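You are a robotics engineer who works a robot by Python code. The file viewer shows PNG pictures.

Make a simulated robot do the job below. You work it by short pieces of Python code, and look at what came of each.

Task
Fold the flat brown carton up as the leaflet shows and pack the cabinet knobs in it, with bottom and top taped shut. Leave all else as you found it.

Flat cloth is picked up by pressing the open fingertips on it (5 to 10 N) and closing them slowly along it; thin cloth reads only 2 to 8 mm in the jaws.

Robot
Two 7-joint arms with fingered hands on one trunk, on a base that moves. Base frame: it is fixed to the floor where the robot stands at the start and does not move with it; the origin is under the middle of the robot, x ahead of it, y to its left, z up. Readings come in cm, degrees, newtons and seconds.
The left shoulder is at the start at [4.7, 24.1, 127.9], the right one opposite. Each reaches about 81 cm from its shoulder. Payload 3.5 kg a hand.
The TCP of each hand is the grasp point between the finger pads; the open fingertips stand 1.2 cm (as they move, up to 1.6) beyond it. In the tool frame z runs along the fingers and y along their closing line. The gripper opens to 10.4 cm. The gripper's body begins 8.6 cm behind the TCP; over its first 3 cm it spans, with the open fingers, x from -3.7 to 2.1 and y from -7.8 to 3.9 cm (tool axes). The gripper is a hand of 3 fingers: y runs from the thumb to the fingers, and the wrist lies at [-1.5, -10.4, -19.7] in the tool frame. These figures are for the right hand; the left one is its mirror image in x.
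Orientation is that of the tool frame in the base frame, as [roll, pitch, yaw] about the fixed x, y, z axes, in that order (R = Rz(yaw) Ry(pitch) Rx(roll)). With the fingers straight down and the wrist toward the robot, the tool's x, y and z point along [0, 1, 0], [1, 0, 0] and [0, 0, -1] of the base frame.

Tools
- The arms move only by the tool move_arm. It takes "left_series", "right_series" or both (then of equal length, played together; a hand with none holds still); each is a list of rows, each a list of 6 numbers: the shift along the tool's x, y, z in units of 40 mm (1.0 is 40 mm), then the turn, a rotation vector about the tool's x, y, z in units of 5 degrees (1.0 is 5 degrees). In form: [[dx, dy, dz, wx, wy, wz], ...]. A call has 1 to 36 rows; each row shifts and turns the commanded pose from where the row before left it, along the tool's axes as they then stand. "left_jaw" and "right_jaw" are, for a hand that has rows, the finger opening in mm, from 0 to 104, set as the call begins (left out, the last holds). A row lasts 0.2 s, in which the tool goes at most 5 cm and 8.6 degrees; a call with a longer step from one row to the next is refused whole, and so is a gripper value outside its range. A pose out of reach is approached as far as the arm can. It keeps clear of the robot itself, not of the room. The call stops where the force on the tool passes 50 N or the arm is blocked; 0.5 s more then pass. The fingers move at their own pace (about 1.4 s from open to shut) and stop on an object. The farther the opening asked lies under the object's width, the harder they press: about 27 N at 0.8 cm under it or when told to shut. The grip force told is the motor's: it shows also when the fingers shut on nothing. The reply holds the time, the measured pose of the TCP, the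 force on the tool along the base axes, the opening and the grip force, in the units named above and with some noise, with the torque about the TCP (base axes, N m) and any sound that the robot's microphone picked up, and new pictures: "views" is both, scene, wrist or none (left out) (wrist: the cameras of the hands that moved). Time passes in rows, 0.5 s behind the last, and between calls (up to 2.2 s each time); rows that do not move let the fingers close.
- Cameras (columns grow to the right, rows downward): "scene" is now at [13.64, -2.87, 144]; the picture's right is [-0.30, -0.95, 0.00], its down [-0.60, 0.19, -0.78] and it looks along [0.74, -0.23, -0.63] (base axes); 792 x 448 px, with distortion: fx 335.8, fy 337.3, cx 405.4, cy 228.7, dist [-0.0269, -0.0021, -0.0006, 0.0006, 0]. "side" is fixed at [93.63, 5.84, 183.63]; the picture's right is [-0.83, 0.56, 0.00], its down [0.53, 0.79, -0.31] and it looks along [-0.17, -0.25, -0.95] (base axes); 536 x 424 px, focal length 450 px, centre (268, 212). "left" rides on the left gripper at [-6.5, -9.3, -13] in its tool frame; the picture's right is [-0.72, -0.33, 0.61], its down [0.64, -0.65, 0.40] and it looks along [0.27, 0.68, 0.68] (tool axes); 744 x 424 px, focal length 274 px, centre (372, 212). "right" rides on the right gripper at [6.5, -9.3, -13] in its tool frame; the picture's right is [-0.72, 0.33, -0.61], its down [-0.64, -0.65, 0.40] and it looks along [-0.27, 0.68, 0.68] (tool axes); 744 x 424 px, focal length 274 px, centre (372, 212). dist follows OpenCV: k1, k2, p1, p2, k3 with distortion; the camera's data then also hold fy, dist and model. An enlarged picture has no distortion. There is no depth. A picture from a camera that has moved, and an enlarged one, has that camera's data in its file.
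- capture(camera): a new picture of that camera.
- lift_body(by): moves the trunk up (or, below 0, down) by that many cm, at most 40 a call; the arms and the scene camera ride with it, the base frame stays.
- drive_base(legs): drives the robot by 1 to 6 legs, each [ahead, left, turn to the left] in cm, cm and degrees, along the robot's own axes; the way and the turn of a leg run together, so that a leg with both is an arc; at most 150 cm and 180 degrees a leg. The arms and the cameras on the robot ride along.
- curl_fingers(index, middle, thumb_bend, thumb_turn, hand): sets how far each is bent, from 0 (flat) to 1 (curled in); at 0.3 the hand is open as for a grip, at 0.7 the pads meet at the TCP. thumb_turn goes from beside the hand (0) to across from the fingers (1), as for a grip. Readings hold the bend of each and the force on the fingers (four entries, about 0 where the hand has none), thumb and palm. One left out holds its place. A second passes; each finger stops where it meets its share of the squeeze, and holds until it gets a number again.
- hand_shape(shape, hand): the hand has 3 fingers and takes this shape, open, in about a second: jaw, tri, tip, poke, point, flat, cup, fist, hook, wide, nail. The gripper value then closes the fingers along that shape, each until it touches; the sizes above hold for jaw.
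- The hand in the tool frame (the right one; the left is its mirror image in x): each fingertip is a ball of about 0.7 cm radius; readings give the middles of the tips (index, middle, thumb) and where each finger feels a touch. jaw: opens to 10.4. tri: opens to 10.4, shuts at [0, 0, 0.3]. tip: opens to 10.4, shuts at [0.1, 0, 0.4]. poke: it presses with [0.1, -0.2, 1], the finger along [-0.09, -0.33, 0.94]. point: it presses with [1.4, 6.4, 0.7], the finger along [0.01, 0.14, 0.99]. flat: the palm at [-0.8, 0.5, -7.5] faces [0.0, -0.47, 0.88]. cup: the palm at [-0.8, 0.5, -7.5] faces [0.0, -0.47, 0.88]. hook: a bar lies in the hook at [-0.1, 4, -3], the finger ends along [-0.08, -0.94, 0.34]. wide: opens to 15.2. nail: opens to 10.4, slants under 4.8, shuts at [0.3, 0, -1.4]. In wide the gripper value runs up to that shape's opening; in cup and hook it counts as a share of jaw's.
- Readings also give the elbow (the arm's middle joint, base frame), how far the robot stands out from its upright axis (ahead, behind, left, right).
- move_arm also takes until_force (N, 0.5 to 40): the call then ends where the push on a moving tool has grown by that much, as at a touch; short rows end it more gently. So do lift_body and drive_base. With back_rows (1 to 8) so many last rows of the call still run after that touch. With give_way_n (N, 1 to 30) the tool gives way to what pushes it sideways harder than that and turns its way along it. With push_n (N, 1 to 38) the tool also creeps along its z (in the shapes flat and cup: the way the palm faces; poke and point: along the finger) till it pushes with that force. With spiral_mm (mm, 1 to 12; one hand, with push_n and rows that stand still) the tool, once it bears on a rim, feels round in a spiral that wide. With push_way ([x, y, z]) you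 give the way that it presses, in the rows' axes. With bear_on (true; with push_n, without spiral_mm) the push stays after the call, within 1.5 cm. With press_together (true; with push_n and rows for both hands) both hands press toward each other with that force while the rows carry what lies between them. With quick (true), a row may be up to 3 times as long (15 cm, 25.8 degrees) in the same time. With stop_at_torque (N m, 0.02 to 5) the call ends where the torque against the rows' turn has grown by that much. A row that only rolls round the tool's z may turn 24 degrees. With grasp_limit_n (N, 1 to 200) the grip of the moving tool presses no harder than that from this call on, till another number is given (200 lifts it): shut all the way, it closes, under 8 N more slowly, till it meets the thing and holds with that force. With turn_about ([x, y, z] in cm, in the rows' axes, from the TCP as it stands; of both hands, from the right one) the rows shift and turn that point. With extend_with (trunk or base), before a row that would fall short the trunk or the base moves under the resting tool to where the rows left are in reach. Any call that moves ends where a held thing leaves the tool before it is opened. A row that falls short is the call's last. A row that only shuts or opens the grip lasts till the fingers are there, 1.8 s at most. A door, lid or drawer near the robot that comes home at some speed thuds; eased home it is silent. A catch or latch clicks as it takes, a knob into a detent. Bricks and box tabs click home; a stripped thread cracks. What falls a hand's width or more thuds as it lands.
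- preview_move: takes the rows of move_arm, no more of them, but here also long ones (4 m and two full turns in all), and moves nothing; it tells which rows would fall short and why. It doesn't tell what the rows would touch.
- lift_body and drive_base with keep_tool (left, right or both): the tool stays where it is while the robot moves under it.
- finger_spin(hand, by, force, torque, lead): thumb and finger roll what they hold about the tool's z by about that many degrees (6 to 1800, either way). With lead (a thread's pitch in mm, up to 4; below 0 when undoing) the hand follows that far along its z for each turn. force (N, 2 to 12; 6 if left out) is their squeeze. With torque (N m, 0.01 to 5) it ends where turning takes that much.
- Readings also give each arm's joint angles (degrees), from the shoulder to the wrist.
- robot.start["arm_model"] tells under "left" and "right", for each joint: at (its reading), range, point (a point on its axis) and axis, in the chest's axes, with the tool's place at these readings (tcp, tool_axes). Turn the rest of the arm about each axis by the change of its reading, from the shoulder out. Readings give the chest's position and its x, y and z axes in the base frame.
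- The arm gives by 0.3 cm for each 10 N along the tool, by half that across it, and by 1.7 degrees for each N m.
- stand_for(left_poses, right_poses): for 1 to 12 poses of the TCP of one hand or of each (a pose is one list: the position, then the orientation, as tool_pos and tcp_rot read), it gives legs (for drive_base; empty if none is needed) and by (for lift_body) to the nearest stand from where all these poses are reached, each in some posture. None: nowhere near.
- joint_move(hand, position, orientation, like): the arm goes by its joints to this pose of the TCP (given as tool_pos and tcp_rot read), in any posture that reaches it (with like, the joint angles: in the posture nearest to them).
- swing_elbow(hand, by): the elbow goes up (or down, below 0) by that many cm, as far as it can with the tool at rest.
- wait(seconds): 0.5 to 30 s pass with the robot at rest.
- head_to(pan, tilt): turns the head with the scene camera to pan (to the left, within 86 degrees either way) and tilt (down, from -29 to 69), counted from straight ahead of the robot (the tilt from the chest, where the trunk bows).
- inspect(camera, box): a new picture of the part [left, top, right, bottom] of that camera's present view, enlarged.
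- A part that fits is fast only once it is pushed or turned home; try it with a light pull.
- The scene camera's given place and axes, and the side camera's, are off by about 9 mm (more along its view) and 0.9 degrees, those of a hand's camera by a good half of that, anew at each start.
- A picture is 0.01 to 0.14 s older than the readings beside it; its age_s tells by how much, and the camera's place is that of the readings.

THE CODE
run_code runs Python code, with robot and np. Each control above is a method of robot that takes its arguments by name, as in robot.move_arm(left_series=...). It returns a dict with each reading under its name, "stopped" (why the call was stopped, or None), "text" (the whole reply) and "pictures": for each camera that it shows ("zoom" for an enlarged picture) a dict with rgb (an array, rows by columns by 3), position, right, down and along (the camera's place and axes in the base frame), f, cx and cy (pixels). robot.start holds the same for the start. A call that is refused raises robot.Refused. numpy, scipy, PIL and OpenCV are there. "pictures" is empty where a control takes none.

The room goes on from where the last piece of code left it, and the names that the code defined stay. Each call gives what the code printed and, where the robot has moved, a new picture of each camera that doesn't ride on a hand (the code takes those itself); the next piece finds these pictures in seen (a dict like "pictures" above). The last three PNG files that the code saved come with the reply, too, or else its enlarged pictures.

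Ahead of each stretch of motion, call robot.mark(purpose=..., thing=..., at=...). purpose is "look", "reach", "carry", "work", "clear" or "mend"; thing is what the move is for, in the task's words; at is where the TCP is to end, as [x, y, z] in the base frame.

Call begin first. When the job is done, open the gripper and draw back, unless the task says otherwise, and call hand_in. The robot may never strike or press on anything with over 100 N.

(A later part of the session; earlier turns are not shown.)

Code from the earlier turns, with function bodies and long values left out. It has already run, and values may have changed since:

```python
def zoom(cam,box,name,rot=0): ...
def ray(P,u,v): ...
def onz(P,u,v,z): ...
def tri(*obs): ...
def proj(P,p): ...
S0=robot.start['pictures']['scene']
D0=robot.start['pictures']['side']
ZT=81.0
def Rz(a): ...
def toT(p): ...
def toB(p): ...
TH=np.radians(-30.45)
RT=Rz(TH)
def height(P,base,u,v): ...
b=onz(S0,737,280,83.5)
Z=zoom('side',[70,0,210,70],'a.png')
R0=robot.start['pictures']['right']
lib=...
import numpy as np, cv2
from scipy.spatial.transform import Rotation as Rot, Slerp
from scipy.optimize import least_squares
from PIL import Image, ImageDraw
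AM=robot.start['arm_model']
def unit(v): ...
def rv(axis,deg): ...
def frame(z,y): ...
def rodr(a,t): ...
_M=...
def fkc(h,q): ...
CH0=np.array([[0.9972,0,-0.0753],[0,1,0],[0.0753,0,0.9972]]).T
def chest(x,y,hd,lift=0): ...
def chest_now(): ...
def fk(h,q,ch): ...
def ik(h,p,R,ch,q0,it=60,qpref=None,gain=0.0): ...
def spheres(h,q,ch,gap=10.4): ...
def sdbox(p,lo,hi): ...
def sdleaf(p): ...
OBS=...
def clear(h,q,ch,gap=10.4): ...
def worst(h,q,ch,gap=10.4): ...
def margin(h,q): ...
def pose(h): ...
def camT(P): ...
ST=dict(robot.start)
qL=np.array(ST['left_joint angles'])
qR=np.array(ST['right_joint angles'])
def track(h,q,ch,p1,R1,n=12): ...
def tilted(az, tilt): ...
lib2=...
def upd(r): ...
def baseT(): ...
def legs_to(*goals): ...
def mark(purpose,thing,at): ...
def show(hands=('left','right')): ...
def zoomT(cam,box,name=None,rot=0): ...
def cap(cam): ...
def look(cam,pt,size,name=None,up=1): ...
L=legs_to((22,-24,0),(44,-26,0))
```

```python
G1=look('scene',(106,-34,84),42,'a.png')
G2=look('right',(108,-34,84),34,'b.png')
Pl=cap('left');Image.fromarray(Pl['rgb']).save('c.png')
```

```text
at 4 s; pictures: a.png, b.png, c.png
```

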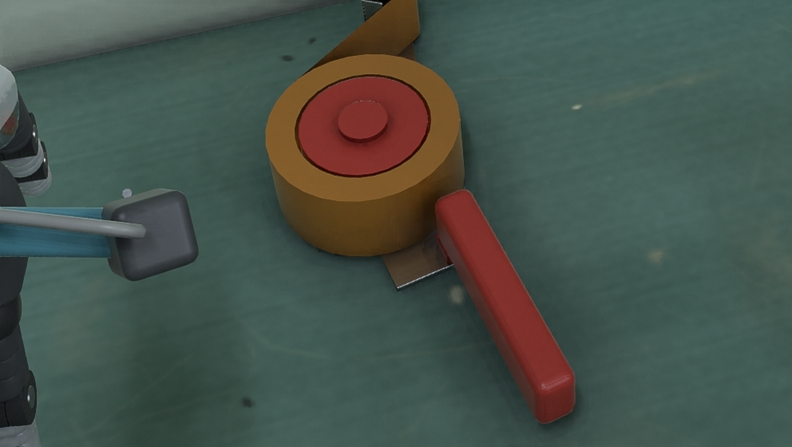

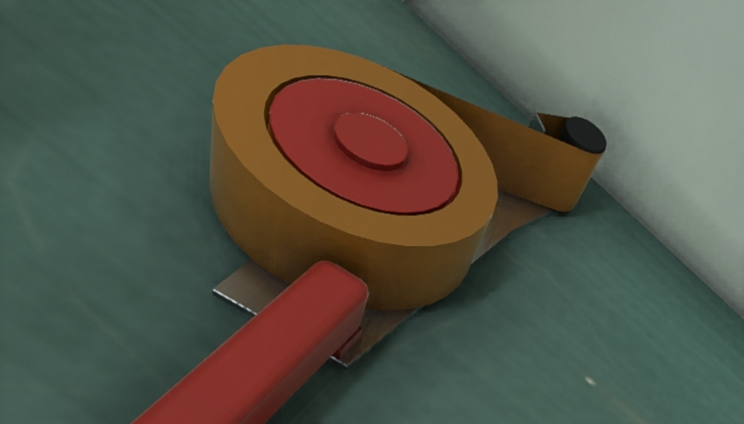

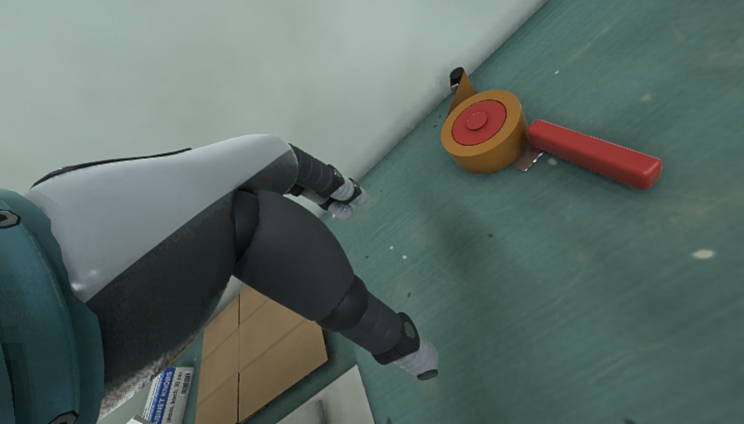

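```python
G3=look('left',(106,-34,84),44,'a.png',up=1.5)
C1=zoomT('left',[240,290,364,380],'b.png')
G4=look('scene',(118,-34,84),22,'c.png')
```

```text
at 4 s; pictures: a.png, b.png, c.png
```

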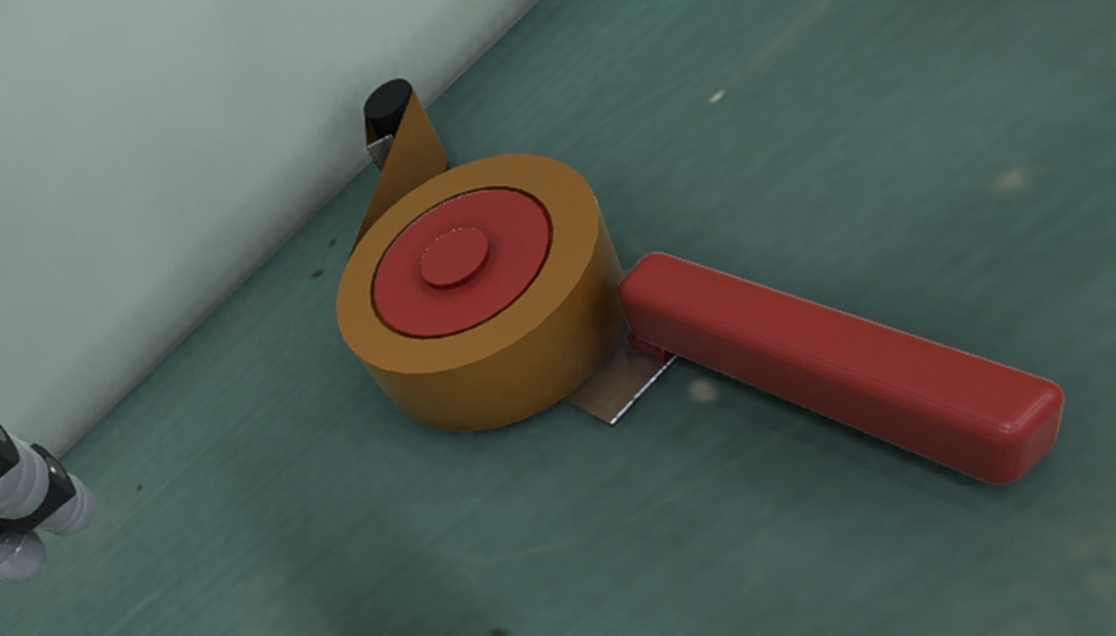

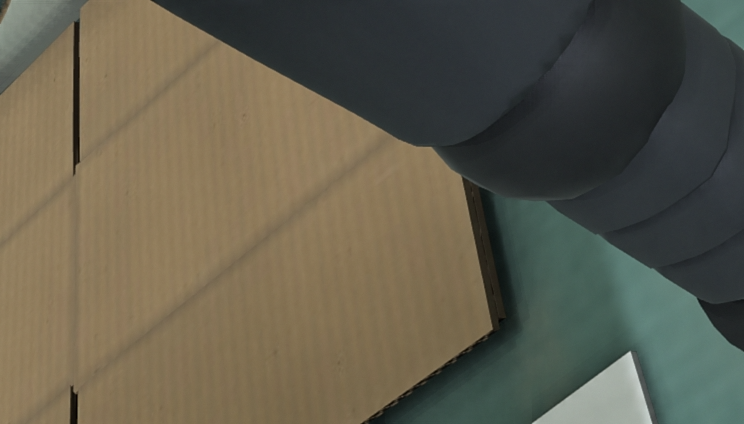

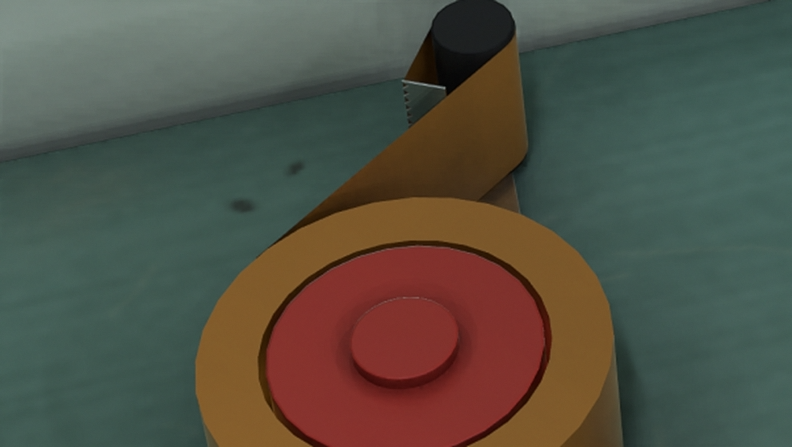

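```python
G5=camT(Z)
print('hub',tri((G1,362.5,118.5),(G2,370.5,138),(G3,454,256),(G4,405,337),(G5,216,101.5)))
print('hub LR',tri((G2,370.5,138),(G3,454,256)))
print('roller',tri((G2,585.5,134.5),(G3,388,99),(G4,473,26),(G5,57.5,63)))
print('roller LR',tri((G2,585.5,134.5),(G3,388,99)))
print('plate corner',tri((G1,398,289),(G2,213,292),(G3,611.5,423),(G5,344,153)))
print('plate corner LR',tri((G2,213,292),(G3,611.5,423)))
print('blade tip',tri((G2,538,112),(G3,366,147),(G4,402,80),(G5,78,91)))
print('spot',tri((G1,576,106),(G3,716,96)),tri((G1,456,295),(G3,703,390),(G5,361,120)))
for nm,P,pts,z in [('G3',G3,dict(roller=(388,99),btip=(366,147),bbase=(390,136),hub=(454,256),r1=(337,308),r2=(520,154),r3=(594,200),r4=(420,373)),86.2),
                   ('G4',G4,dict(roller=(473,26),rl=(432,28),rr=(514,24),btip=(402,80),bbase=(446,87),r1=(196,365),r2=(612,340),r3=(420,197)),86.2),
                   ('G2',G2,dict(roller=(585.5,134.5),btip=(538,112),r1=(213,100),r2=(497,195),r3=(420,246),r4=(285,44)),86.2),
                   ('G1h',G1,dict(a=(439,199),b=(467,190),c=(574,373),d=(540,386)),85),
                   ('G3h',G3,dict(a=(620,291),b=(652,253),c=(1062,387),d=(1015,434)),85)]:
    print(nm,{k:onz(P,*v,z).round(2).tolist() for k,v in pts.items()})
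print('h end',tri((G1,557,380),(G3,1037,409),(G5,483,39)))
```

```text
hub (array([110.22, -32.77,  86.57]), [0.99, 1.02, 0.3, 0.96, 0.88])
hub LR (array([108.96, -32.69,  87.06]), [0.29, 0.29])
roller (array([121.39, -36.74,  86.17]), [0.68, 0.29, 1.25, 0.67])
roller LR (array([120.07, -36.68,  86.76]), [0.22, 0.22])
plate corner (array([102.67, -32.62,  80.77]), [1.28, 0.89, 0.28, 0.77])
plate corner LR (array([101.77, -32.7 ,  81.57]), [0.42, 0.42])
blade tip (array([119.95, -34.44,  86.04]), [0.59, 0.25, 1.21, 0.72])
spot (array([113.65, -46.48,  80.16]), [0.61, 0.61]) (array([102.06, -35.88,  80.1 ]), [1.0, 0.26, 0.89])
G3 {'roller': [121.21, -36.98, 86.2], 'btip': [119.68, -34.63, 86.2], 'bbase': [119.0, -35.61, 86.2], 'hub': [110.22, -32.98, 86.2], 'r1': [112.67, -28.39, 86.2], 'r2': [112.1, -37.64, 86.2], 'r3': [107.48, -37.46, 86.2], 'r4': [106.59, -28.72, 86.2]}
G4 {'roller': [123.05, -37.42, 86.2], 'rl': [123.32, -36.27, 86.2], 'rr': [122.78, -38.57, 86.2], 'btip': [121.4, -35.04, 86.2], 'bbase': [120.73, -36.17, 86.2], 'r1': [112.37, -28.05, 86.2], 'r2': [110.01, -38.39, 86.2], 'r3': [116.63, -34.64, 86.2]}
G2 {'roller': [120.45, -36.52, 86.2], 'btip': [118.96, -34.36, 86.2], 'r1': [105.35, -28.78, 86.2], 'r2': [112.04, -36.96, 86.2], 'r3': [106.47, -37.21, 86.2], 'r4': [110.24, -27.41, 86.2]}
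G1h {'a': [105.94, -36.24, 85.0], 'b': [106.08, -37.82, 85.0], 'c': [93.77, -40.02, 85.0], 'd': [93.59, -38.28, 85.0]}
G3h {'a': [104.31, -35.67, 85.0], 'b': [104.72, -37.35, 85.0], 'c': [92.47, -39.52, 85.0], 'd': [92.15, -37.93, 85.0]}
h end (array([ 92.63, -38.7 ,  84.65]), [1.13, 0.24, 1.12])
at 4 s; pictures: none, as the robot has not moved
```

```python
lib3=r'''
def ortho(P,x0,x1,y0,y1,z,s=10):
    X,Y=np.meshgrid(np.arange(x1,x0,-1/s),np.arange(y1,y0,-1/s),indexing='ij')
    pts=np.stack([X.ravel(),Y.ravel(),np.full(X.size,z)],1);uv=proj(P,pts)
    uv[((pts-P['position'])@P['along'])<1]=-10
    return cv2.remap(np.ascontiguousarray(P['rgb']),uv[:,0].reshape(X.shape).astype('f4'),uv[:,1].reshape(X.shape).astype('f4'),cv2.INTER_CUBIC)
def tiles(cam,nx=2,ny=2):
    P=cap(cam);H,W=P['rgb'].shape[:2]
    return [zoomT(cam,[i*W/nx,j*H/ny,min((i+1)*W/nx,W),min((j+1)*H/ny,H)]) for i in range(nx) for j in range(ny)]
def flecks(P,z=81):
    im=P['rgb'].astype('f4');g=cv2.GaussianBlur(im[...,0],(0,0),1.2)
    bg=np.stack([cv2.medianBlur(np.ascontiguousarray(P['rgb'][...,c]),41) for c in range(3)],-1).astype('f4')
    green=(bg[...,1]>bg[...,0]*1.18)&(bg[...,1]>bg[...,2]*0.95);out=[]
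    for sg in (1,-1):
        d=sg*(g-bg[...,0]);m=((d>(22 if sg>0 else 13))&green).astype('u1')
        n,lab,st,ce=cv2.connectedComponentsWithStats(m)
        for i in range(1,n):
            x,y,w,h,a=st[i]
            if a<6 or w>36 or h>36 or max(w,h)>3*min(w,h) or x<8 or y<8 or x+w>m.shape[1]-8 or y+h>m.shape[0]-8: continue
            sub=im[y-6:y+h+6,x-6:x+w+6];ring=np.r_[sub[0],sub[-1],sub[:,0],sub[:,-1]]
            if ring.std(0).max()>8: continue
            yy,xx=np.nonzero(lab==i);ww=d[yy,xx];u,v=(xx*ww).sum()/ww.sum(),(yy*ww).sum()/ww.sum()
            p=onz(P,u,v,z)
            if 68<p[0]<126 and -110<p[1]<64: out.append((sg,u,v,p))
    return out
'''
open('lib3.py','w').write(lib3);exec(lib3)
VIEW=[]
for cam in ('side','scene','left','right'):
    for P in tiles(cam,2,2): VIEW.append((cam,P))
VIEW.append(('scene',camT(S0)))
for cam in ('side','scene','left','right'):
    fl=[(f[0],round(f[3][0],1),round(f[3][1],1)) for c,P in VIEW if c==cam for f in flecks(P)]
    print(cam,sorted([(a,float(b),float(c)) for a,b,c in fl],key=lambda t:t[2]))
ims=[ortho(cap(c),66,128,-70,10,81,7) for c in ('side','scene','left','right')]
Image.fromarray(np.vstack([np.hstack(ims[:2]),np.hstack(ims[2:])])).save('a.png')
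```

```text
side [(-1, 78.1, -21.4), (1, 103.8, -11.1), (1, 106.7, -9.9), (-1, 108.5, -5.0), (1, 122.8, -1.6), (1, 105.7, 1.0), (-1, 69.4, 18.0), (-1, 71.0, 26.0), (1, 69.8, 44.3), (1, 95.3, 51.2), (-1, 85.1, 52.7), (1, 96.9, 54.8), (1, 104.1, 63.1)]
scene [(1, 117.9, -95.3), (1, 107.9, -84.6), (1, 119.2, -63.1), (1, 86.4, -57.1), (1, 73.1, -52.1), (1, 101.8, -47.2), (1, 113.7, -46.4), (1, 86.8, -41.0), (-1, 99.6, -24.7), (1, 75.3, -11.6), (-1, 99.7, -10.8), (-1, 109.9, -6.9)]
left [(1, 100.5, -46.6), (1, 112.1, -45.7), (-1, 121.4, -29.6), (-1, 98.4, -24.3), (1, 103.9, -12.7), (1, 106.8, -11.5), (-1, 98.5, -10.6)]
right [(1, 84.4, -56.6), (1, 99.6, -46.6), (1, 111.3, -45.6), (1, 84.8, -40.6), (-1, 97.3, -24.2)]
at 4 s; pictures: a.png
```

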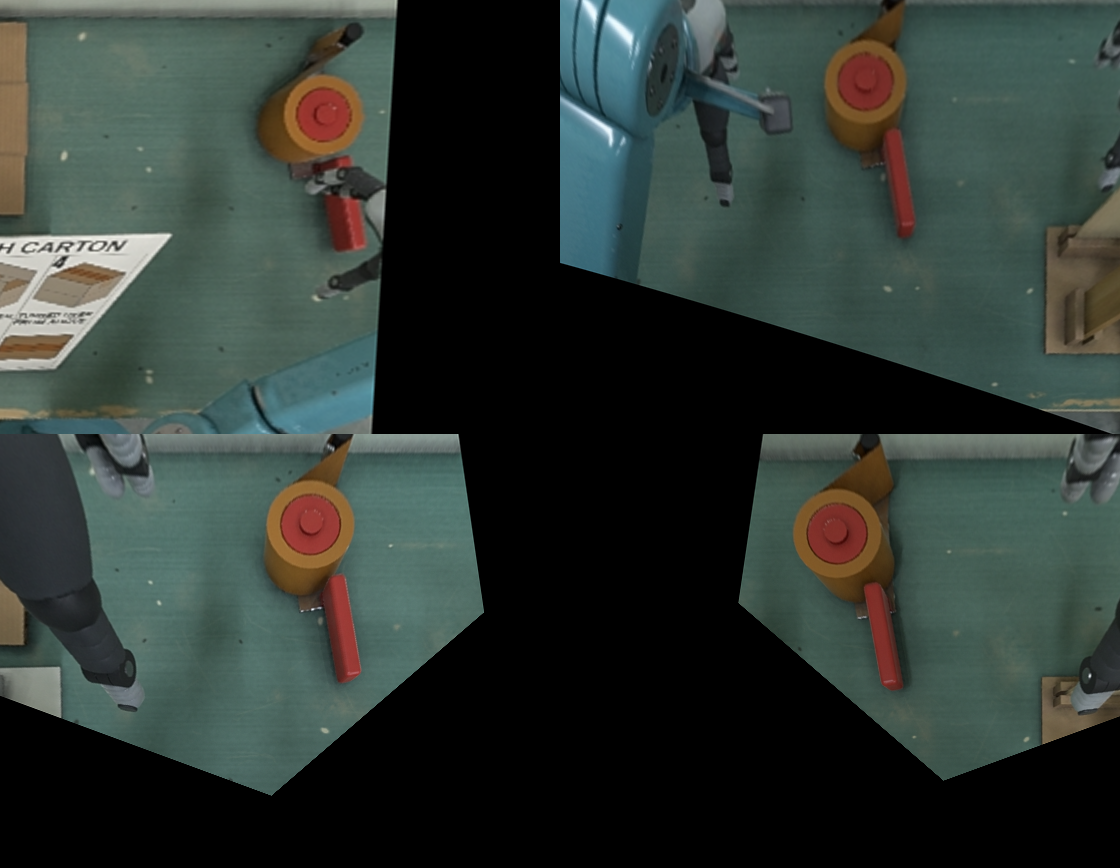

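```python
def tips(h):
    p,R=pose(h);return p+np.array(ST[h+'_fingertips'])@R.T
def overlay(P,pts,r=0.7,col=(255,0,0)):
    im=Image.fromarray(P['rgb']);d=ImageDraw.Draw(im)
    for p in np.atleast_2d(pts):
        u,v=proj(P,p)[0];rr=r*P['f']/((p-P['position'])@P['along']);d.ellipse([u-rr,v-rr,u+rr,v+rr],outline=col)
    return im
tl,tr=tips('left'),tips('right')
F1=look('scene',tl.mean(0)-[2,0,0],24);F2=look('scene',tr.mean(0)-[2,0,0],24);F3=look('side',tl.mean(0)-[2,0,0],20,up=1.5)
F4=look('left',tl.mean(0)-[2,0,0],20);F5=look('right',tr.mean(0)-[2,0,0],20)
Image.fromarray(np.vstack([overlay(F1,tl),overlay(F2,tr)])).save('a.png')
overlay(F3,tl).save('b.png')
Image.fromarray(np.vstack([overlay(F4,tl),overlay(F5,tr)])).save('c.png')
for F,t in ((F1,tl),(F2,tr),(F3,tl),(F4,tl),(F5,tr)): print(proj(F,t).round(1).tolist())
```

```text
[[429.8, 70.2], [375.8, 83.3], [403.4, 387.6]]
[[287.1, 101.1], [332.8, 91.8], [486.5, 362.5]]
[[168.0, 199.3], [166.0, 260.4], [635.9, 198.0]]
[[328.3, 54.2], [292.6, 88.6], [469.9, 432.8]]
[[416.3, 57.8], [450.3, 90.7], [272.2, 428.9]]
at 4 s; pictures: a.png, b.png, c.png
```

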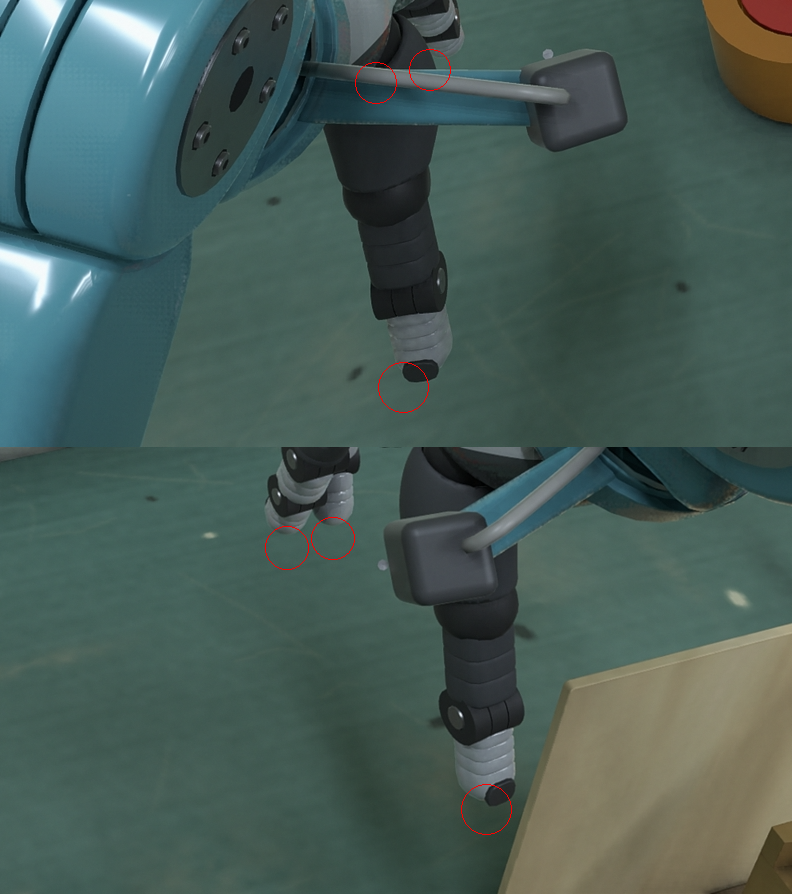

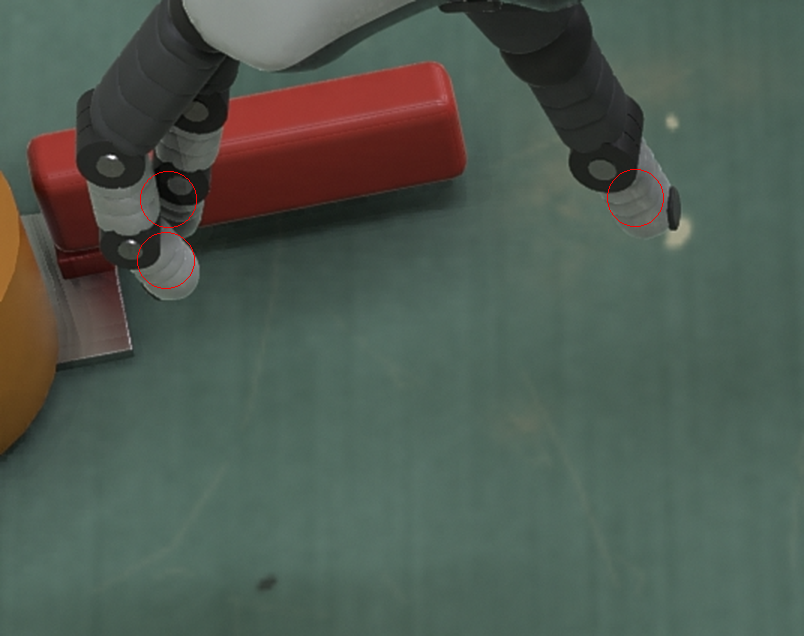

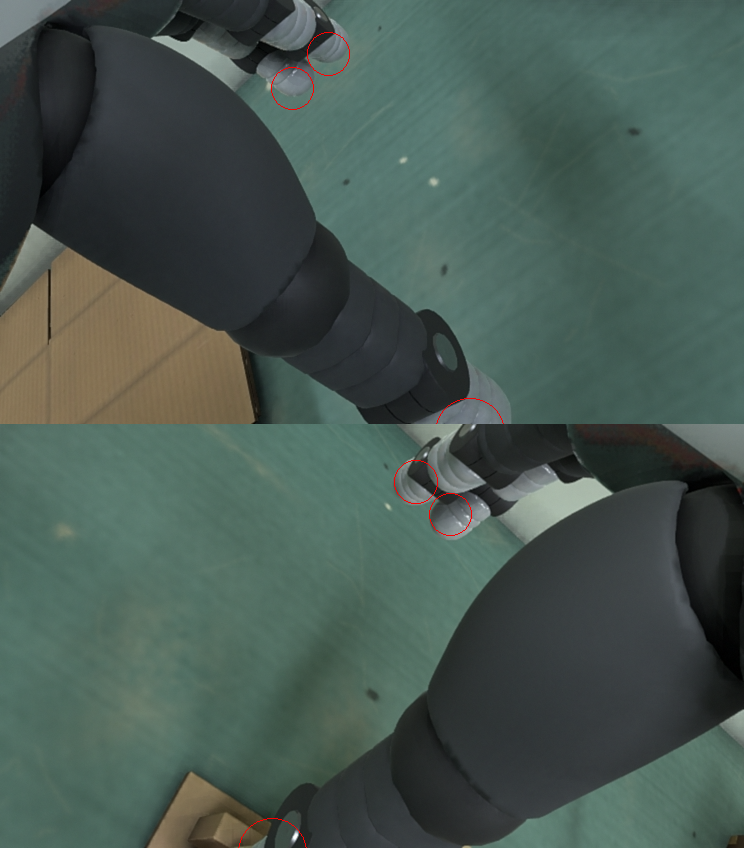

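```python
lib4=r'''
CAL={c:np.zeros(6) for c in ('side','scene','left','right')}
def corr(P,c):
    M=np.stack([P['right'],P['down'],P['along']],1);Q=dict(P)
    Q['position']=P['position']+M@c[:3];M2=M@Rot.from_rotvec(np.radians(c[3:])).as_matrix()
    Q['right'],Q['down'],Q['along']=M2.T;Q['raw']=P.get('raw',{k:v for k,v in P.items() if k!='rgb'});return Q
def refine(P,p,sg,rad=1.6):
    u,v=proj(P,p)[0];dist=(p-P['position'])@P['along']
    if dist<5: return None
    k=P['f']/dist;r=int(rad*k)+2;H,W=P['rgb'].shape[:2];u0,v0=int(u),int(v)
    if u0-r<0 or v0-r<0 or u0+r>=W or v0+r>=H: return None
    s=P['rgb'][v0-r:v0+r+1,u0-r:u0+r+1].astype('f4');med=np.median(s.reshape(-1,3),0)
    if not med[1]>1.15*med[0]: return None
    if (np.abs(s-med).max(-1)>25).mean()>0.15: return None
    d=sg*(cv2.GaussianBlur(s[...,0],(0,0),max(.7,.1*k))-med[0]);j=np.unravel_index(d.argmax(),d.shape)
    if d.max()<(20 if sg>0 else 10) or min(j)<2 or max(j)>2*r-2: return None
    n,lab=cv2.connectedComponents((d>d.max()*.5).astype('u1'));yy,xx=np.nonzero(lab==lab[j]);w=d[yy,xx]
    return u0-r+(xx*w).sum()/w.sum(),v0-r+(yy*w).sum()/w.sum()
def solveBA(OB,PT,KN,ztp=(81,2),verbose=True):
    cams=list(CAL);ids=[k for k in PT if sum(o[2]==k for o in OB)>=2]
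    OBu=[o for o in OB if o[2] in ids or o[2] in KN]
    x0=np.r_[np.concatenate([CAL[c] for c in cams]),ztp[0],np.concatenate([PT[k] for k in ids])]
    def res(x,det=False):
        r=[]
        for i,c in enumerate(cams):
            s=(np.array([.5,.5,.8,.55,.55,.55]) if c in('side','scene') else np.array([.3,.3,.45,.33,.33,.33]))
            r+=list(x[6*i:6*i+6]/s)
        r.append((x[24]-ztp[0])/ztp[1]);pts={k:x[25+3*i:28+3*i] for i,k in enumerate(ids)}
        for k in ids:
            if k.startswith('f'): r.append((pts[k][2]-x[24])/.03)
        D=[]
        for c,P,k,u,v,sg in OBu:
            Q=corr(P,x[6*cams.index(c):6*cams.index(c)+6]);p=pts[k] if k in pts else KN[k]
            e=(proj(Q,p)[0]-[u,v])*((p-Q['position'])@Q['along'])/Q['f'];r+=list(e/sg);D.append((c,k,e.round(2)))
        return D if det else np.array(r)
    s=least_squares(res,x0,loss='soft_l1',f_scale=2.0)
    for i,c in enumerate(cams): CAL[c]=s.x[6*i:6*i+6]
    for i,k in enumerate(ids): PT[k]=s.x[25+3*i:28+3*i]
    if verbose:
        print({c:CAL[c].round(2) for c in cams},'ZT',s.x[24].round(2))
        print([(c,k,e.tolist()) for c,k,e in res(s.x,True) if np.abs(e).max()>.2])
    return s.x[24]
'''
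open('lib4.py','w').write(lib4);exec(lib4)
OB=[];PT={};KN={}
for nm,p in zip(('li','lm','lt','ri','rm','rt'),np.vstack([tl,tr])): KN[nm]=p
OB+=[('scene',F1,'lt',419,351,.15),('scene',F2,'ri',288,64,.15),('scene',F2,'rm',333,56,.15),('scene',F2,'rt',484,330,.15),('side',F3,'lm',171,272,.15),('side',F3,'lt',641,208,.15),
('left',F4,'li',327,42,.12),('left',F4,'lm',290,76,.12),('right',F5,'ri',415,57,.12),('right',F5,'rm',451,92,.12)]
for k,obs in dict(hub=[('scene',G1,362.5,118.5),('right',G2,370.5,138),('left',G3,454,256),('side',G5,216,101.5)],
  roller=[('right',G2,585.5,134.5),('left',G3,388,99),('scene',G4,473,26),('side',G5,57.5,63)],
  plate=[('scene',G1,398,289),('right',G2,213,292),('left',G3,611.5,423),('side',G5,344,153)],
  btip=[('right',G2,538,112),('left',G3,366,147),('scene',G4,402,80),('side',G5,78,91)],
  ltl=[('scene',camT(S0),324.5,137),('side',camT(D0),195,322.5)],ltr=[('scene',camT(S0),486.5,151.5),('side',camT(D0),189.5,93.5)],
  lbl=[('scene',camT(S0),318.5,247),('side',camT(D0),281.5,316.5)],lbr=[('scene',camT(S0),470.5,269),('side',camT(D0),267.5,149.5)]).items():
    PT[k]=tri(*[o[1:] for o in obs])[0]
    OB+=[(c,P,k,u,v,.3 if k[0]=='l' else .1) for c,P,u,v in obs]
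for k,obs in dict(f1=[('side',F3,677,233),('scene',G1,0,0)],).items(): pass
seeds={'fa':(1,100.5,-46.6),'fb':(1,112.1,-45.7),'fc':(1,85.3,-40.6),'fd':(-1,98.4,-24.3),'fe':(1,103.9,-12.3),'ff':(1,106.8,-11.1),'fg':(-1,98.5,-10.6),'fh':(-1,108.6,-6.2),'fi':(1,85.2,-56.8),'fj':(1,74,-11.6),'fk':(1,122.8,-2.5)}
off={'side':(0,1.2),'scene':(1.3,-.4),'left':(0,0),'right':(-.9,0)}
for k,(sg,x,y) in seeds.items():
    PT[k]=np.array([x,y,81.]);n=[]
    for c,P in VIEW[:-1]:
        uv=refine(P,PT[k]+[*off[c],0],sg,1.4)
        if uv: OB.append((c,P,k,*uv,.07));n.append(c)
    print(k,n)
zt=solveBA(OB,PT,KN)
print({k:v.round(2).tolist() for k,v in PT.items()})
```

```text
fa ['scene', 'left']
fb ['scene', 'left', 'right']
fc ['scene', 'right']
fd ['side', 'scene', 'left', 'right']
fe ['side', 'left']
ff ['side', 'left']
fg ['side', 'scene', 'left']
fh ['side']
fi ['scene', 'right']
fj []
fk ['side']
{'side': array([-0.17, -0.11,  0.76,  0.27, -0.02, -0.  ]), 'scene': array([-0.06, -0.12, -0.44, -1.12, -0.06, -0.06]), 'left': array([ 0.07,  0.34,  0.12, -0.08, -0.03,  0.01]), 'right': array([ 0.06, -0.06,  1.01,  0.11, -0.02,  0.35])} ZT 80.18
[('scene', 'ltl', [-0.55, 0.14]), ('side', 'ltl', [-0.27, -0.44]), ('scene', 'lbr', [-0.32, 0.13]), ('side', 'lbr', [-0.13, -0.32])]
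{'hub': [110.02, -32.7, 85.99], 'roller': [121.21, -36.78, 85.79], 'plate': [102.61, -32.65, 80.33], 'btip': [119.79, -34.49, 85.64], 'ltl': [90.06, 45.22, 105.55], 'ltr': [90.31, 2.03, 106.38], 'lbl': [74.31, 43.52, 80.42], 'lbr': [75.2, 1.9, 80.43], 'fa': [100.63, -46.71, 80.18], 'fb': [112.34, -45.75, 80.19], 'fc': [85.66, -40.6, 80.18], 'fd': [98.47, -24.04, 80.18], 'fe': [104.05, -12.22, 80.18], 'ff': [107.01, -10.97, 80.18], 'fg': [98.57, -10.12, 80.18], 'fh': [108.6, -6.2, 81.0], 'fi': [85.26, -56.76, 80.18], 'fj': [74.0, -11.6, 81.0], 'fk': [122.8, -2.5, 81.0]}
at 4 s; pictures: none, as the robot has not moved
```

```python
ZT=80.2
_zoomT=zoomT;_cap=cap
def raw(P):
    Q=dict(P);Q.update(P.get('raw',{}));Q.pop('raw',None);return Q
def C(cam,P): return corr(raw(P),CAL[cam])
def cap(cam): return C(cam,_cap(cam))
def zoomT(cam,box,name=None,rot=0): return C(cam,_zoomT(cam,box,name,rot))
D=C('side',camT(D0))
K1=look('side',(111,26,81),62,'a.png',up=2)
K2=look('side',(112,55,83),22,'b.png',up=1.5)
for nm,P,pts,z in [('G3',C('left',G3),dict(roller=(388,99),btip=(366,147),bbase=(390,136),hub=(454,256),r1=(337,308),r2=(520,154),r3=(594,200),r4=(420,373)),85.7),
                   ('G4',C('scene',G4),dict(roller=(473,26),rl=(432,28),rr=(514,24),btip=(402,80),bbase=(446,87),r1=(196,365),r2=(612,340),r3=(420,197)),85.7),
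                   ('G1h',C('scene',G1),dict(a=(439,199),b=(467,190),c=(574,373),d=(540,386)),84.6),
                   ('G3h',C('left',G3),dict(a=(620,291),b=(652,253),c=(1062,387),d=(1015,434)),84.6)]:
    print(nm,{k:onz(P,*v,z).round(2).tolist() for k,v in pts.items()})
print('h end top',tri((C('scene',G1),557,380),(C('left',G3),1037,409),(C('side',F3),440,90)))
print('h end bottom +Y',tri((C('scene',G1),541,421),(C('left',G3),1003,483),(C('side',F3),464,176)))
for n,(u,v) in dict(tcorner=(316.5,411),tedge=(281.5,0),back1=(41,424),back2=(77,0),leafback=(195.5,323),leafBL=(281.5,316.5),leafBR=(267.5,149.5)).items(): print(n,onz(D,u,v,ZT))
Sn=cap('scene');print('rack',onz(Sn,486,321,81),onz(Sn,530,399,81),onz(Sn,606,370,81),tri((Sn,519,275),(C('right',cap('right')),0,0))[0]*0)
```

```text
G3 {'roller': [121.31, -36.8, 85.7], 'btip': [119.77, -34.43, 85.7], 'bbase': [119.09, -35.42, 85.7], 'hub': [110.25, -32.78, 85.7], 'r1': [112.72, -28.16, 85.7], 'r2': [112.14, -37.48, 85.7], 'r3': [107.49, -37.3, 85.7], 'r4': [106.6, -28.5, 85.7]}
G4 {'roller': [121.3, -36.8, 85.7], 'rl': [121.57, -35.66, 85.7], 'rr': [121.03, -37.94, 85.7], 'btip': [119.7, -34.44, 85.7], 'bbase': [119.05, -35.57, 85.7], 'r1': [110.91, -27.5, 85.7], 'r2': [108.55, -37.82, 85.7], 'r3': [115.05, -34.06, 85.7]}
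G1h {'a': [104.47, -35.67, 84.6], 'b': [104.6, -37.24, 84.6], 'c': [92.46, -39.49, 84.6], 'd': [92.29, -37.76, 84.6]}
G3h {'a': [104.22, -35.46, 84.6], 'b': [104.63, -37.15, 84.6], 'c': [92.33, -39.34, 84.6], 'd': [92.02, -37.74, 84.6]}
h end top (array([ 92.43, -38.67,  84.21]), [0.12, 0.09, 0.1])
h end bottom +Y (array([ 92.13, -37.7 ,  81.57]), [0.09, 0.02, 0.1])
tcorner [68.39 63.19 80.2 ]
tedge [ 68.34 -44.31  80.2 ]
back1 [125.93  62.25  80.2 ]
back2 [126.35 -47.79  80.2 ]
leafback [93.59 43.66 80.2 ]
leafBL [74.4  43.39 80.2 ]
leafBR [75.08  2.16 80.2 ]
rack [ 94.03 -59.08  81.  ] [ 76.29 -58.85  81.  ] [ 76.45 -76.38  81.  ] [ 0. -0.  0.]
at 4 s; pictures: a.png, b.png
```

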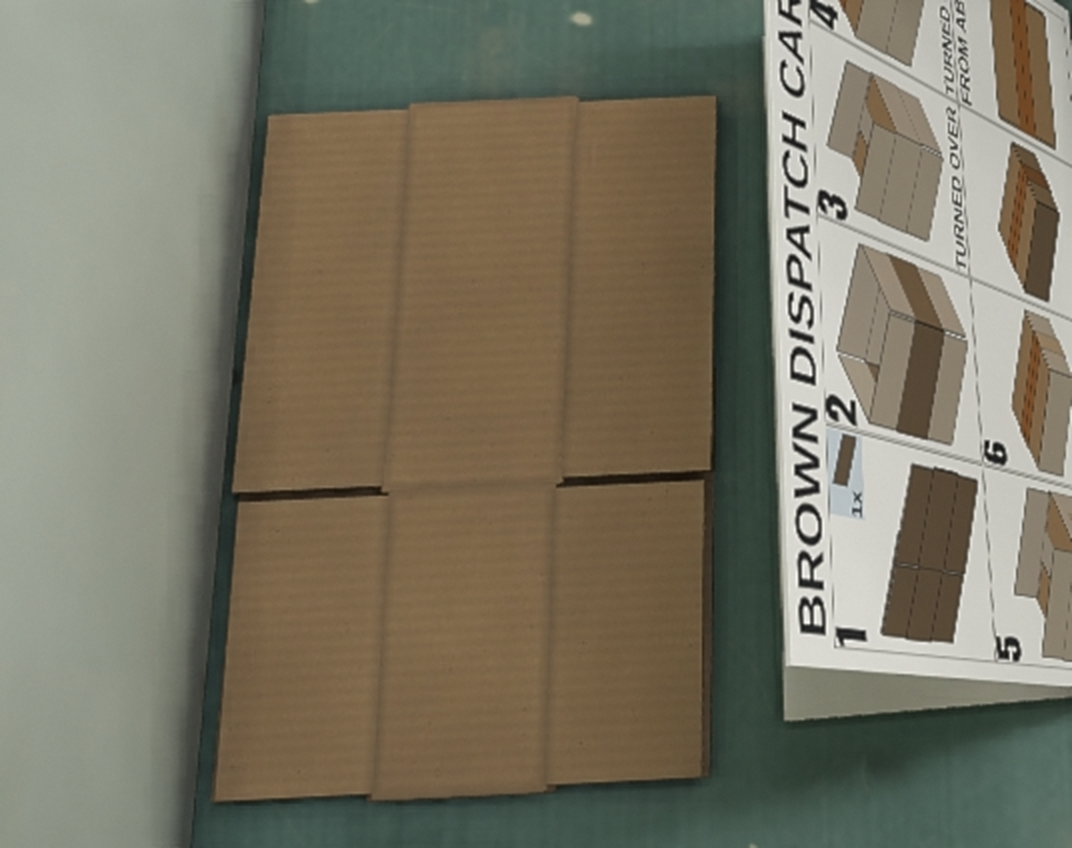

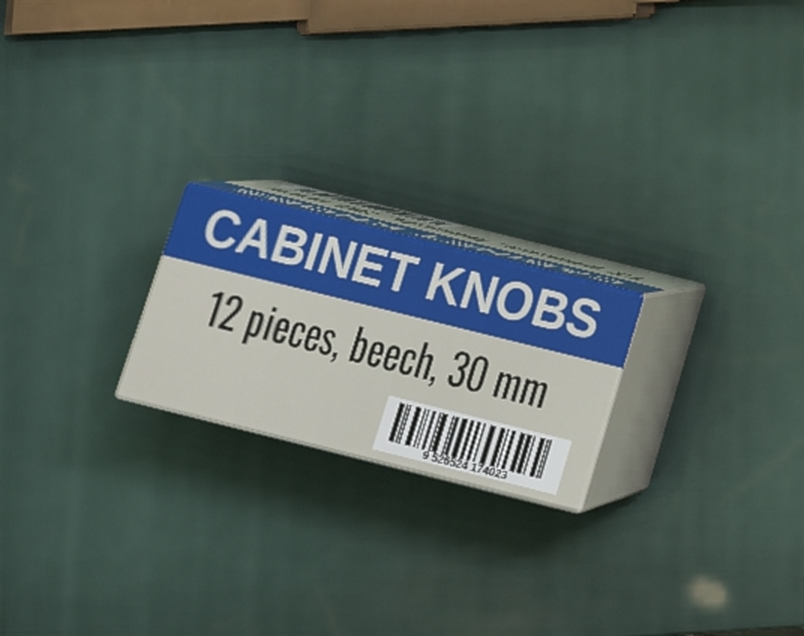

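```python
for n,(u,v) in dict(fr=(268,115),fr_cr=(409,104),nr_cr=(578,97),nr=(716,97),fslot=(233,492),fslot_cr=(383,486),nslot_cr=(564,477),nslot=(711,470),fslot2=(237,502),nslot2=(705,480),fs_cr2=(388,495),ns_cr2=(557,487),fl=(215,801),fl_cr=(371,800),nl_cr=(547,791),nl=(702,777),botslot=(237,376)).items(): print(n,onz(K1,u,v,81.0))
b=onz(K2,706,287,ZT);t=height(K2,b,644,293);print(b,t)
b2=onz(K2,649,490,ZT);t2=height(K2,b2,582,513);print(b2,t2)
for uv in [(189,183),(644,293),(582,513),(115,398)]: print(onz(K2,*uv,(t[2]+t2[2])/2))
Cc=C('left',C1)
print(onz(Cc,493,329,81),onz(Cc,506,319,80.2),tri((Cc,493,329),(K1,716,97)),tri((Cc,77,386),(K1,564,477)))
```

```text
fr [124.72   5.8   81.  ]
fr_cr [116.15   5.58  81.  ]
nr_cr [105.82   5.73  81.  ]
nr [97.37  6.23 81.  ]
fslot [124.87  29.17  81.  ]
fslot_cr [116.33  29.33  81.  ]
nslot_cr [106.01  29.42  81.  ]
nslot [97.6  29.52 81.  ]
fslot2 [124.6   29.76  81.  ]
nslot2 [97.94 30.08 81.  ]
fs_cr2 [116.02  29.87  81.  ]
ns_cr2 [106.39  29.98  81.  ]
fl [124.4   46.19  81.  ]
fl_cr [115.96  46.64  81.  ]
nl_cr [106.44  46.74  81.  ]
nl [98.04 46.5  81.  ]
botslot [125.22  22.28  81.  ]
[104.5   54.29  80.2 ] [104.51  54.21  86.52]
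[105.96  59.52  80.2 ] [105.96  59.52  86.53]
[116.79  50.69  86.53]
[104.51  54.21  86.53]
[105.96  59.52  86.53]
[118.35  55.98  86.53]
[97.52  6.66 81.  ] [97.91  6.74 80.2 ] (array([97.34,  6.37, 81.31]), [0.03, 0.03]) (array([106.06,  29.46,  81.38]), [0.15, 0.15])
at 4 s; pictures: none, as the robot has not moved
```

```python
S0c=C('scene',camT(S0));R0c=C('right',camT(R0));L0c=C('left',camT(robot.start['pictures']['left']))
for n,uv in dict(footL=(524,425),footR=(540,430),legL=(318,378),legL2=(325,373)).items(): print(n,onz(S0c,*uv,0))
print('from right cam',onz(R0c,168,187,0),onz(R0c,181,183,0))
print('rack boards')
Sn=cap('scene')
Rk=look('scene',(86,-66,90),42,'a.png')
Rk0=C('scene',camT(S0))
print(tri((Sn,518.5,274.5),(Rk0,752,213)))
q=ST['right_joint angles']
Image.fromarray(S0['rgb'][300:448,480:700]).resize((880,592),Image.LANCZOS).save('b.png')
```

```text
footL [ 73.64 -29.92   0.  ]
footR [ 73.11 -36.06   0.  ]
legL [72.98 57.96  0.  ]
legL2 [75.83 55.87  0.  ]
from right cam [74.02 56.37  0.  ] [78.59 57.25  0.  ]
rack boards
(array([ 91.78, -61.84,  97.58]), [0.03, 0.03])
at 4 s; pictures: a.png, b.png
```

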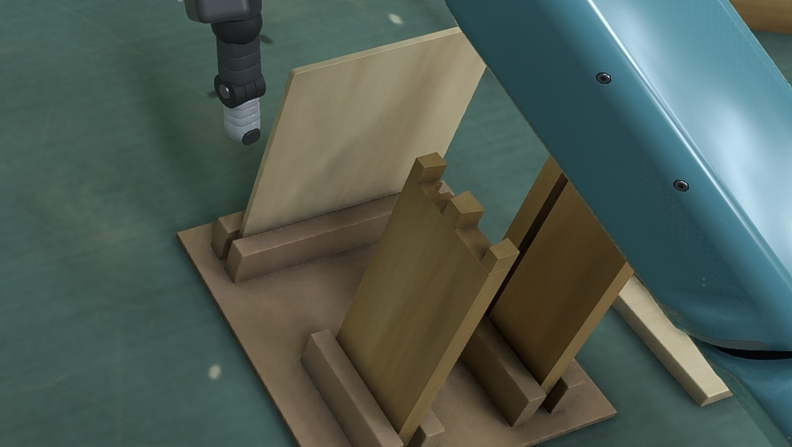

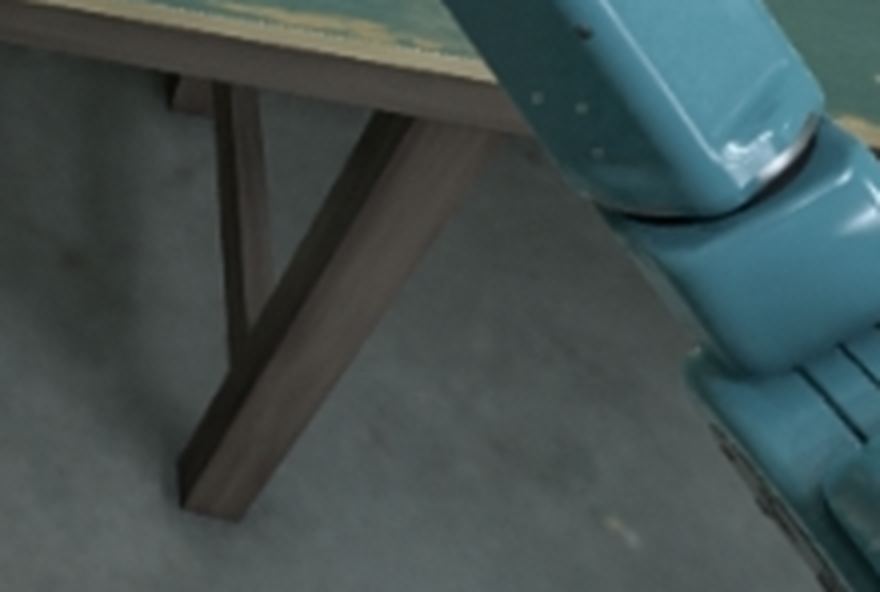

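```python
OBS['rack']=lambda p:min(sdbox(p,(76,-90,80),(94.3,-58.7,83.5)),sdbox(p,(78,-90,80),(92.3,-61.7,98.7)))
def sdleaf(p):
    V=np.array([[74.6,80],[90.3,106.6],[94.3,80]]);x=p[[0,2]];ds=[];ins=True
    for i in range(3):
        a,b=V[i],V[(i+1)%3];t=np.clip((x-a)@(b-a)/((b-a)@(b-a)),0,1);ds.append(np.linalg.norm(x-a-t*(b-a)))
        if (b-a)[0]*(x-a)[1]-(b-a)[1]*(x-a)[0]>0: ins=False
    d2=-min(ds) if ins else min(ds);dy=max(1.9-p[1],p[1]-45)
    return np.hypot(max(d2,0),max(dy,0))+min(max(d2,dy),0)
OBS['leaf']=sdleaf
def gunflat(nose_hd):
    a=-np.array([np.cos(np.radians(nose_hd)),np.sin(np.radians(nose_hd)),0]);b=np.cross([0,0,-1],a);return a,b
def gungraspR(nose_hd,beta=25):
    a,b=gunflat(nose_hd);t=np.radians(beta);return frame(np.array([0,0,-np.cos(t)])-a*np.sin(t),b)
GUN0=dict(roller=np.array([121.3,-36.8]),hd=10.2)
a,b=gunflat(10.2);g0=np.r_[GUN0['roller'],82.4]+19.5*a+3.37*b;print(g0)
def outline(g,hd):
    a,b=gunflat(hd);o=g-19.5*a-3.37*b
    return dict(nose=o[:2],hub=(o+10.2*a+5.95*b)[:2],end=(o+29*a+3.37*b)[:2])
for st in [(44,-26,0,-10),(46,-33,0,-10),(46,-36,-10,-10),(46,-38,-15,-12),(46,-38,-8,-14)]:
    ch=chest(*st);print('stand',st)
    q,e=track('right',qR,ch,g0,gungraspR(10.2));print('  grasp',q.round(),round(e,2),worst('right',q,ch,4),clear('right',q,ch)['rack'])
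    for g,hd in [((110,-54,82.4),-60),((111,-56,82.4),-80),((107,-53,82.4),-45)]:
        q2,e=track('right',q,ch,g,gungraspR(hd));print('  park',g,hd,q2.round(),round(e,2),clear('right',q2,ch)['rack'])
    for az,tl in [(50,25),(65,25),(80,15)]:
        q,e=track('left',qL,ch,(107,10,82.3),tilted(az,tl));print('  drag',az,tl,q.round(),round(e,2),clear('left',q,ch)['leaf'],fk('left',q,ch)[2][3])
for g,hd in [((110,-54,82.4),-60),((111,-56,82.4),-80),((107,-53,82.4),-45)]: print(outline(np.array(g),hd))
```

```text
[101.51 -36.94  82.4 ]
stand (44, -26, 0, -10)
  grasp [ 49.  21. -40.  70.  72. -67. -87.] 0.0 ('rack', 0.6, 'fore') (0.6, 'fore')
  park (110, -54, 82.4) -60 [ 48.  21. -31.  66.  23. -57. -18.] 0.0 (-0.5, 'fore')
  park (111, -56, 82.4) -80 [ 52.  15. -29.  58.   5. -61.   2.] 0.0 (1.5, 'fore')
  park (107, -53, 82.4) -45 [ 43.  28. -31.  76.  37. -56. -34.] 0.0 (-3.0, 'fore')
  drag 50 25 [ 37.  11. -19.  70. -37. -71.  69.] 0.0 (-2.1, 'fore') [67.02  3.02 94.41]
  drag 65 25 [ 46.   6. -21.  54. -43. -81.  82.] 0.01 (-0.2, 'fore') [70.71  0.07 97.3 ]
  drag 80 15 [ 61.   1. -15.  29. -39. -84.  92.] 0.01 (0.6, 'fore') [ 75.47  -2.22 103.84]
stand (46, -33, 0, -10)
  grasp [ 49.  16. -45.  75.  66. -64. -76.] 0.0 ('rack', -3.5, 'fore') (-3.5, 'fore')
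  park (110, -54, 82.4) -60 [ 46.  17. -34.  73.  14. -63.  -9.] 0.0 (-3.5, 'fore')
  park (111, -56, 82.4) -80 [ 49.  10. -32.  65.  -1. -69.   9.] 0.0 (-2.4, 'fore')
  park (107, -53, 82.4) -45 [ 41.  23. -35.  83.  28. -61. -23.] 0.0 (-4.8, 'fore')
  drag 50 25 [ 32.  18. -12.  75. -32. -67.  64.] 0.0 (-1.0, 'fore') [66.57 -0.41 93.67]
  drag 65 25 [ 40.  13. -16.  63. -40. -77.  76.] 0.0 (1.3, 'fore') [70.24 -2.84 95.68]
  drag 80 15 [ 53.   9. -11.  45. -37. -85.  83.] 0.0 (1.8, 'fore') [ 74.93  -4.73 100.33]
stand (46, -36, -10, -10)
  grasp [ 57.  -2. -52.  54.  68. -61. -84.] 0.0 ('rack', -0.7, 'fore') (-0.7, 'fore')
  park (110, -54, 82.4) -60 [ 57.   1. -46.  54.  15. -55.  -8.] 0.0 (-1.9, 'fore')
  park (111, -56, 82.4) -80 [ 61.  -6. -44.  39.   1. -58.  13.] 0.01 (0.8, 'fore')
  park (107, -53, 82.4) -45 [ 52.   9. -47.  68.  28. -56. -23.] 0.0 (-3.7, 'fore')
  drag 50 25 [ 19.  27.   3.  85. -27. -67.  62.] 0.0 (-0.8, 'wrist') [66.6  -1.27 92.76]
  drag 65 25 [ 28.  24.  -2.  76. -35. -78.  73.] 0.0 (1.6, 'fore') [70.25 -3.52 93.79]
  drag 80 15 [ 39.  21.   0.  63. -34. -88.  76.] 0.01 (2.2, 'fore') [74.95 -5.55 96.7 ]
stand (46, -38, -15, -12)
  grasp [ 63. -13. -53.  43.  70. -61. -88.] 0.0 ('rack', 0.5, 'fore') (0.5, 'fore')
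  park (110, -54, 82.4) -60 [ 63.  -8. -53.  43.  19. -52.  -7.] 0.0 (-1.1, 'fore')
  park (111, -56, 82.4) -80 [ 74. -22. -51.  11.   8. -46.  13.] 0.05 (5.1, 'fore')
  park (107, -53, 82.4) -45 [ 58.   1. -52.  60.  30. -55. -22.] 0.0 (-3.5, 'fore')
  drag 50 25 [ 12.  31.  13.  91. -22. -68.  58.] 0.0 (-0.8, 'wrist') [66.81 -2.02 91.08]
  drag 65 25 [ 21.  29.   7.  83. -31. -80.  69.] 0.0 (1.9, 'fore') [70.44 -4.06 91.76]
  drag 80 15 [ 33.  27.   8.  71. -31. -91.  72.] 0.0 (2.5, 'fore') [75.29 -6.2  94.14]
stand (46, -38, -8, -14)
  grasp [ 59.  -1. -51.  61.  65. -65. -76.] 0.01 ('rack', -3.5, 'fore') (-3.5, 'fore')
  park (110, -54, 82.4) -60 [ 58.   3. -45.  62.  15. -64.  -5.] 0.0 (-4.5, 'fore')
  park (111, -56, 82.4) -80 [ 62.  -4. -44.  50.   2. -68.  13.] 0.0 (-3.1, 'fore')
  park (107, -53, 82.4) -45 [ 53.  10. -46.  75.  26. -63. -19.] 0.0 (-5.5, 'fore')
  drag 50 25 [ 23.  28.   3.  87. -23. -69.  55.] 0.0 (-0.8, 'wrist') [67.06 -2.22 89.77]
  drag 65 25 [ 31.  25.  -2.  78. -33. -80.  67.] 0.0 (2.0, 'fore') [70.56 -4.34 90.92]
  drag 80 15 [ 44.  22.  -0.  64. -33. -90.  71.] 0.01 (2.6, 'fore') [75.28 -6.32 94.21]
{'nose': array([116.83, -72.57]), 'hub': array([116.88, -60.76]), 'end': array([105.25, -45.77])}
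{'nose': array([111.07, -75.79]), 'hub': array([115.16, -64.71]), 'end': array([109.35, -46.64])}
{'nose': array([118.41, -69.17]), 'hub': array([115.4 , -57.75]), 'end': array([100.28, -46.28])}
at 4 s; pictures: none, as the robot has not moved
```

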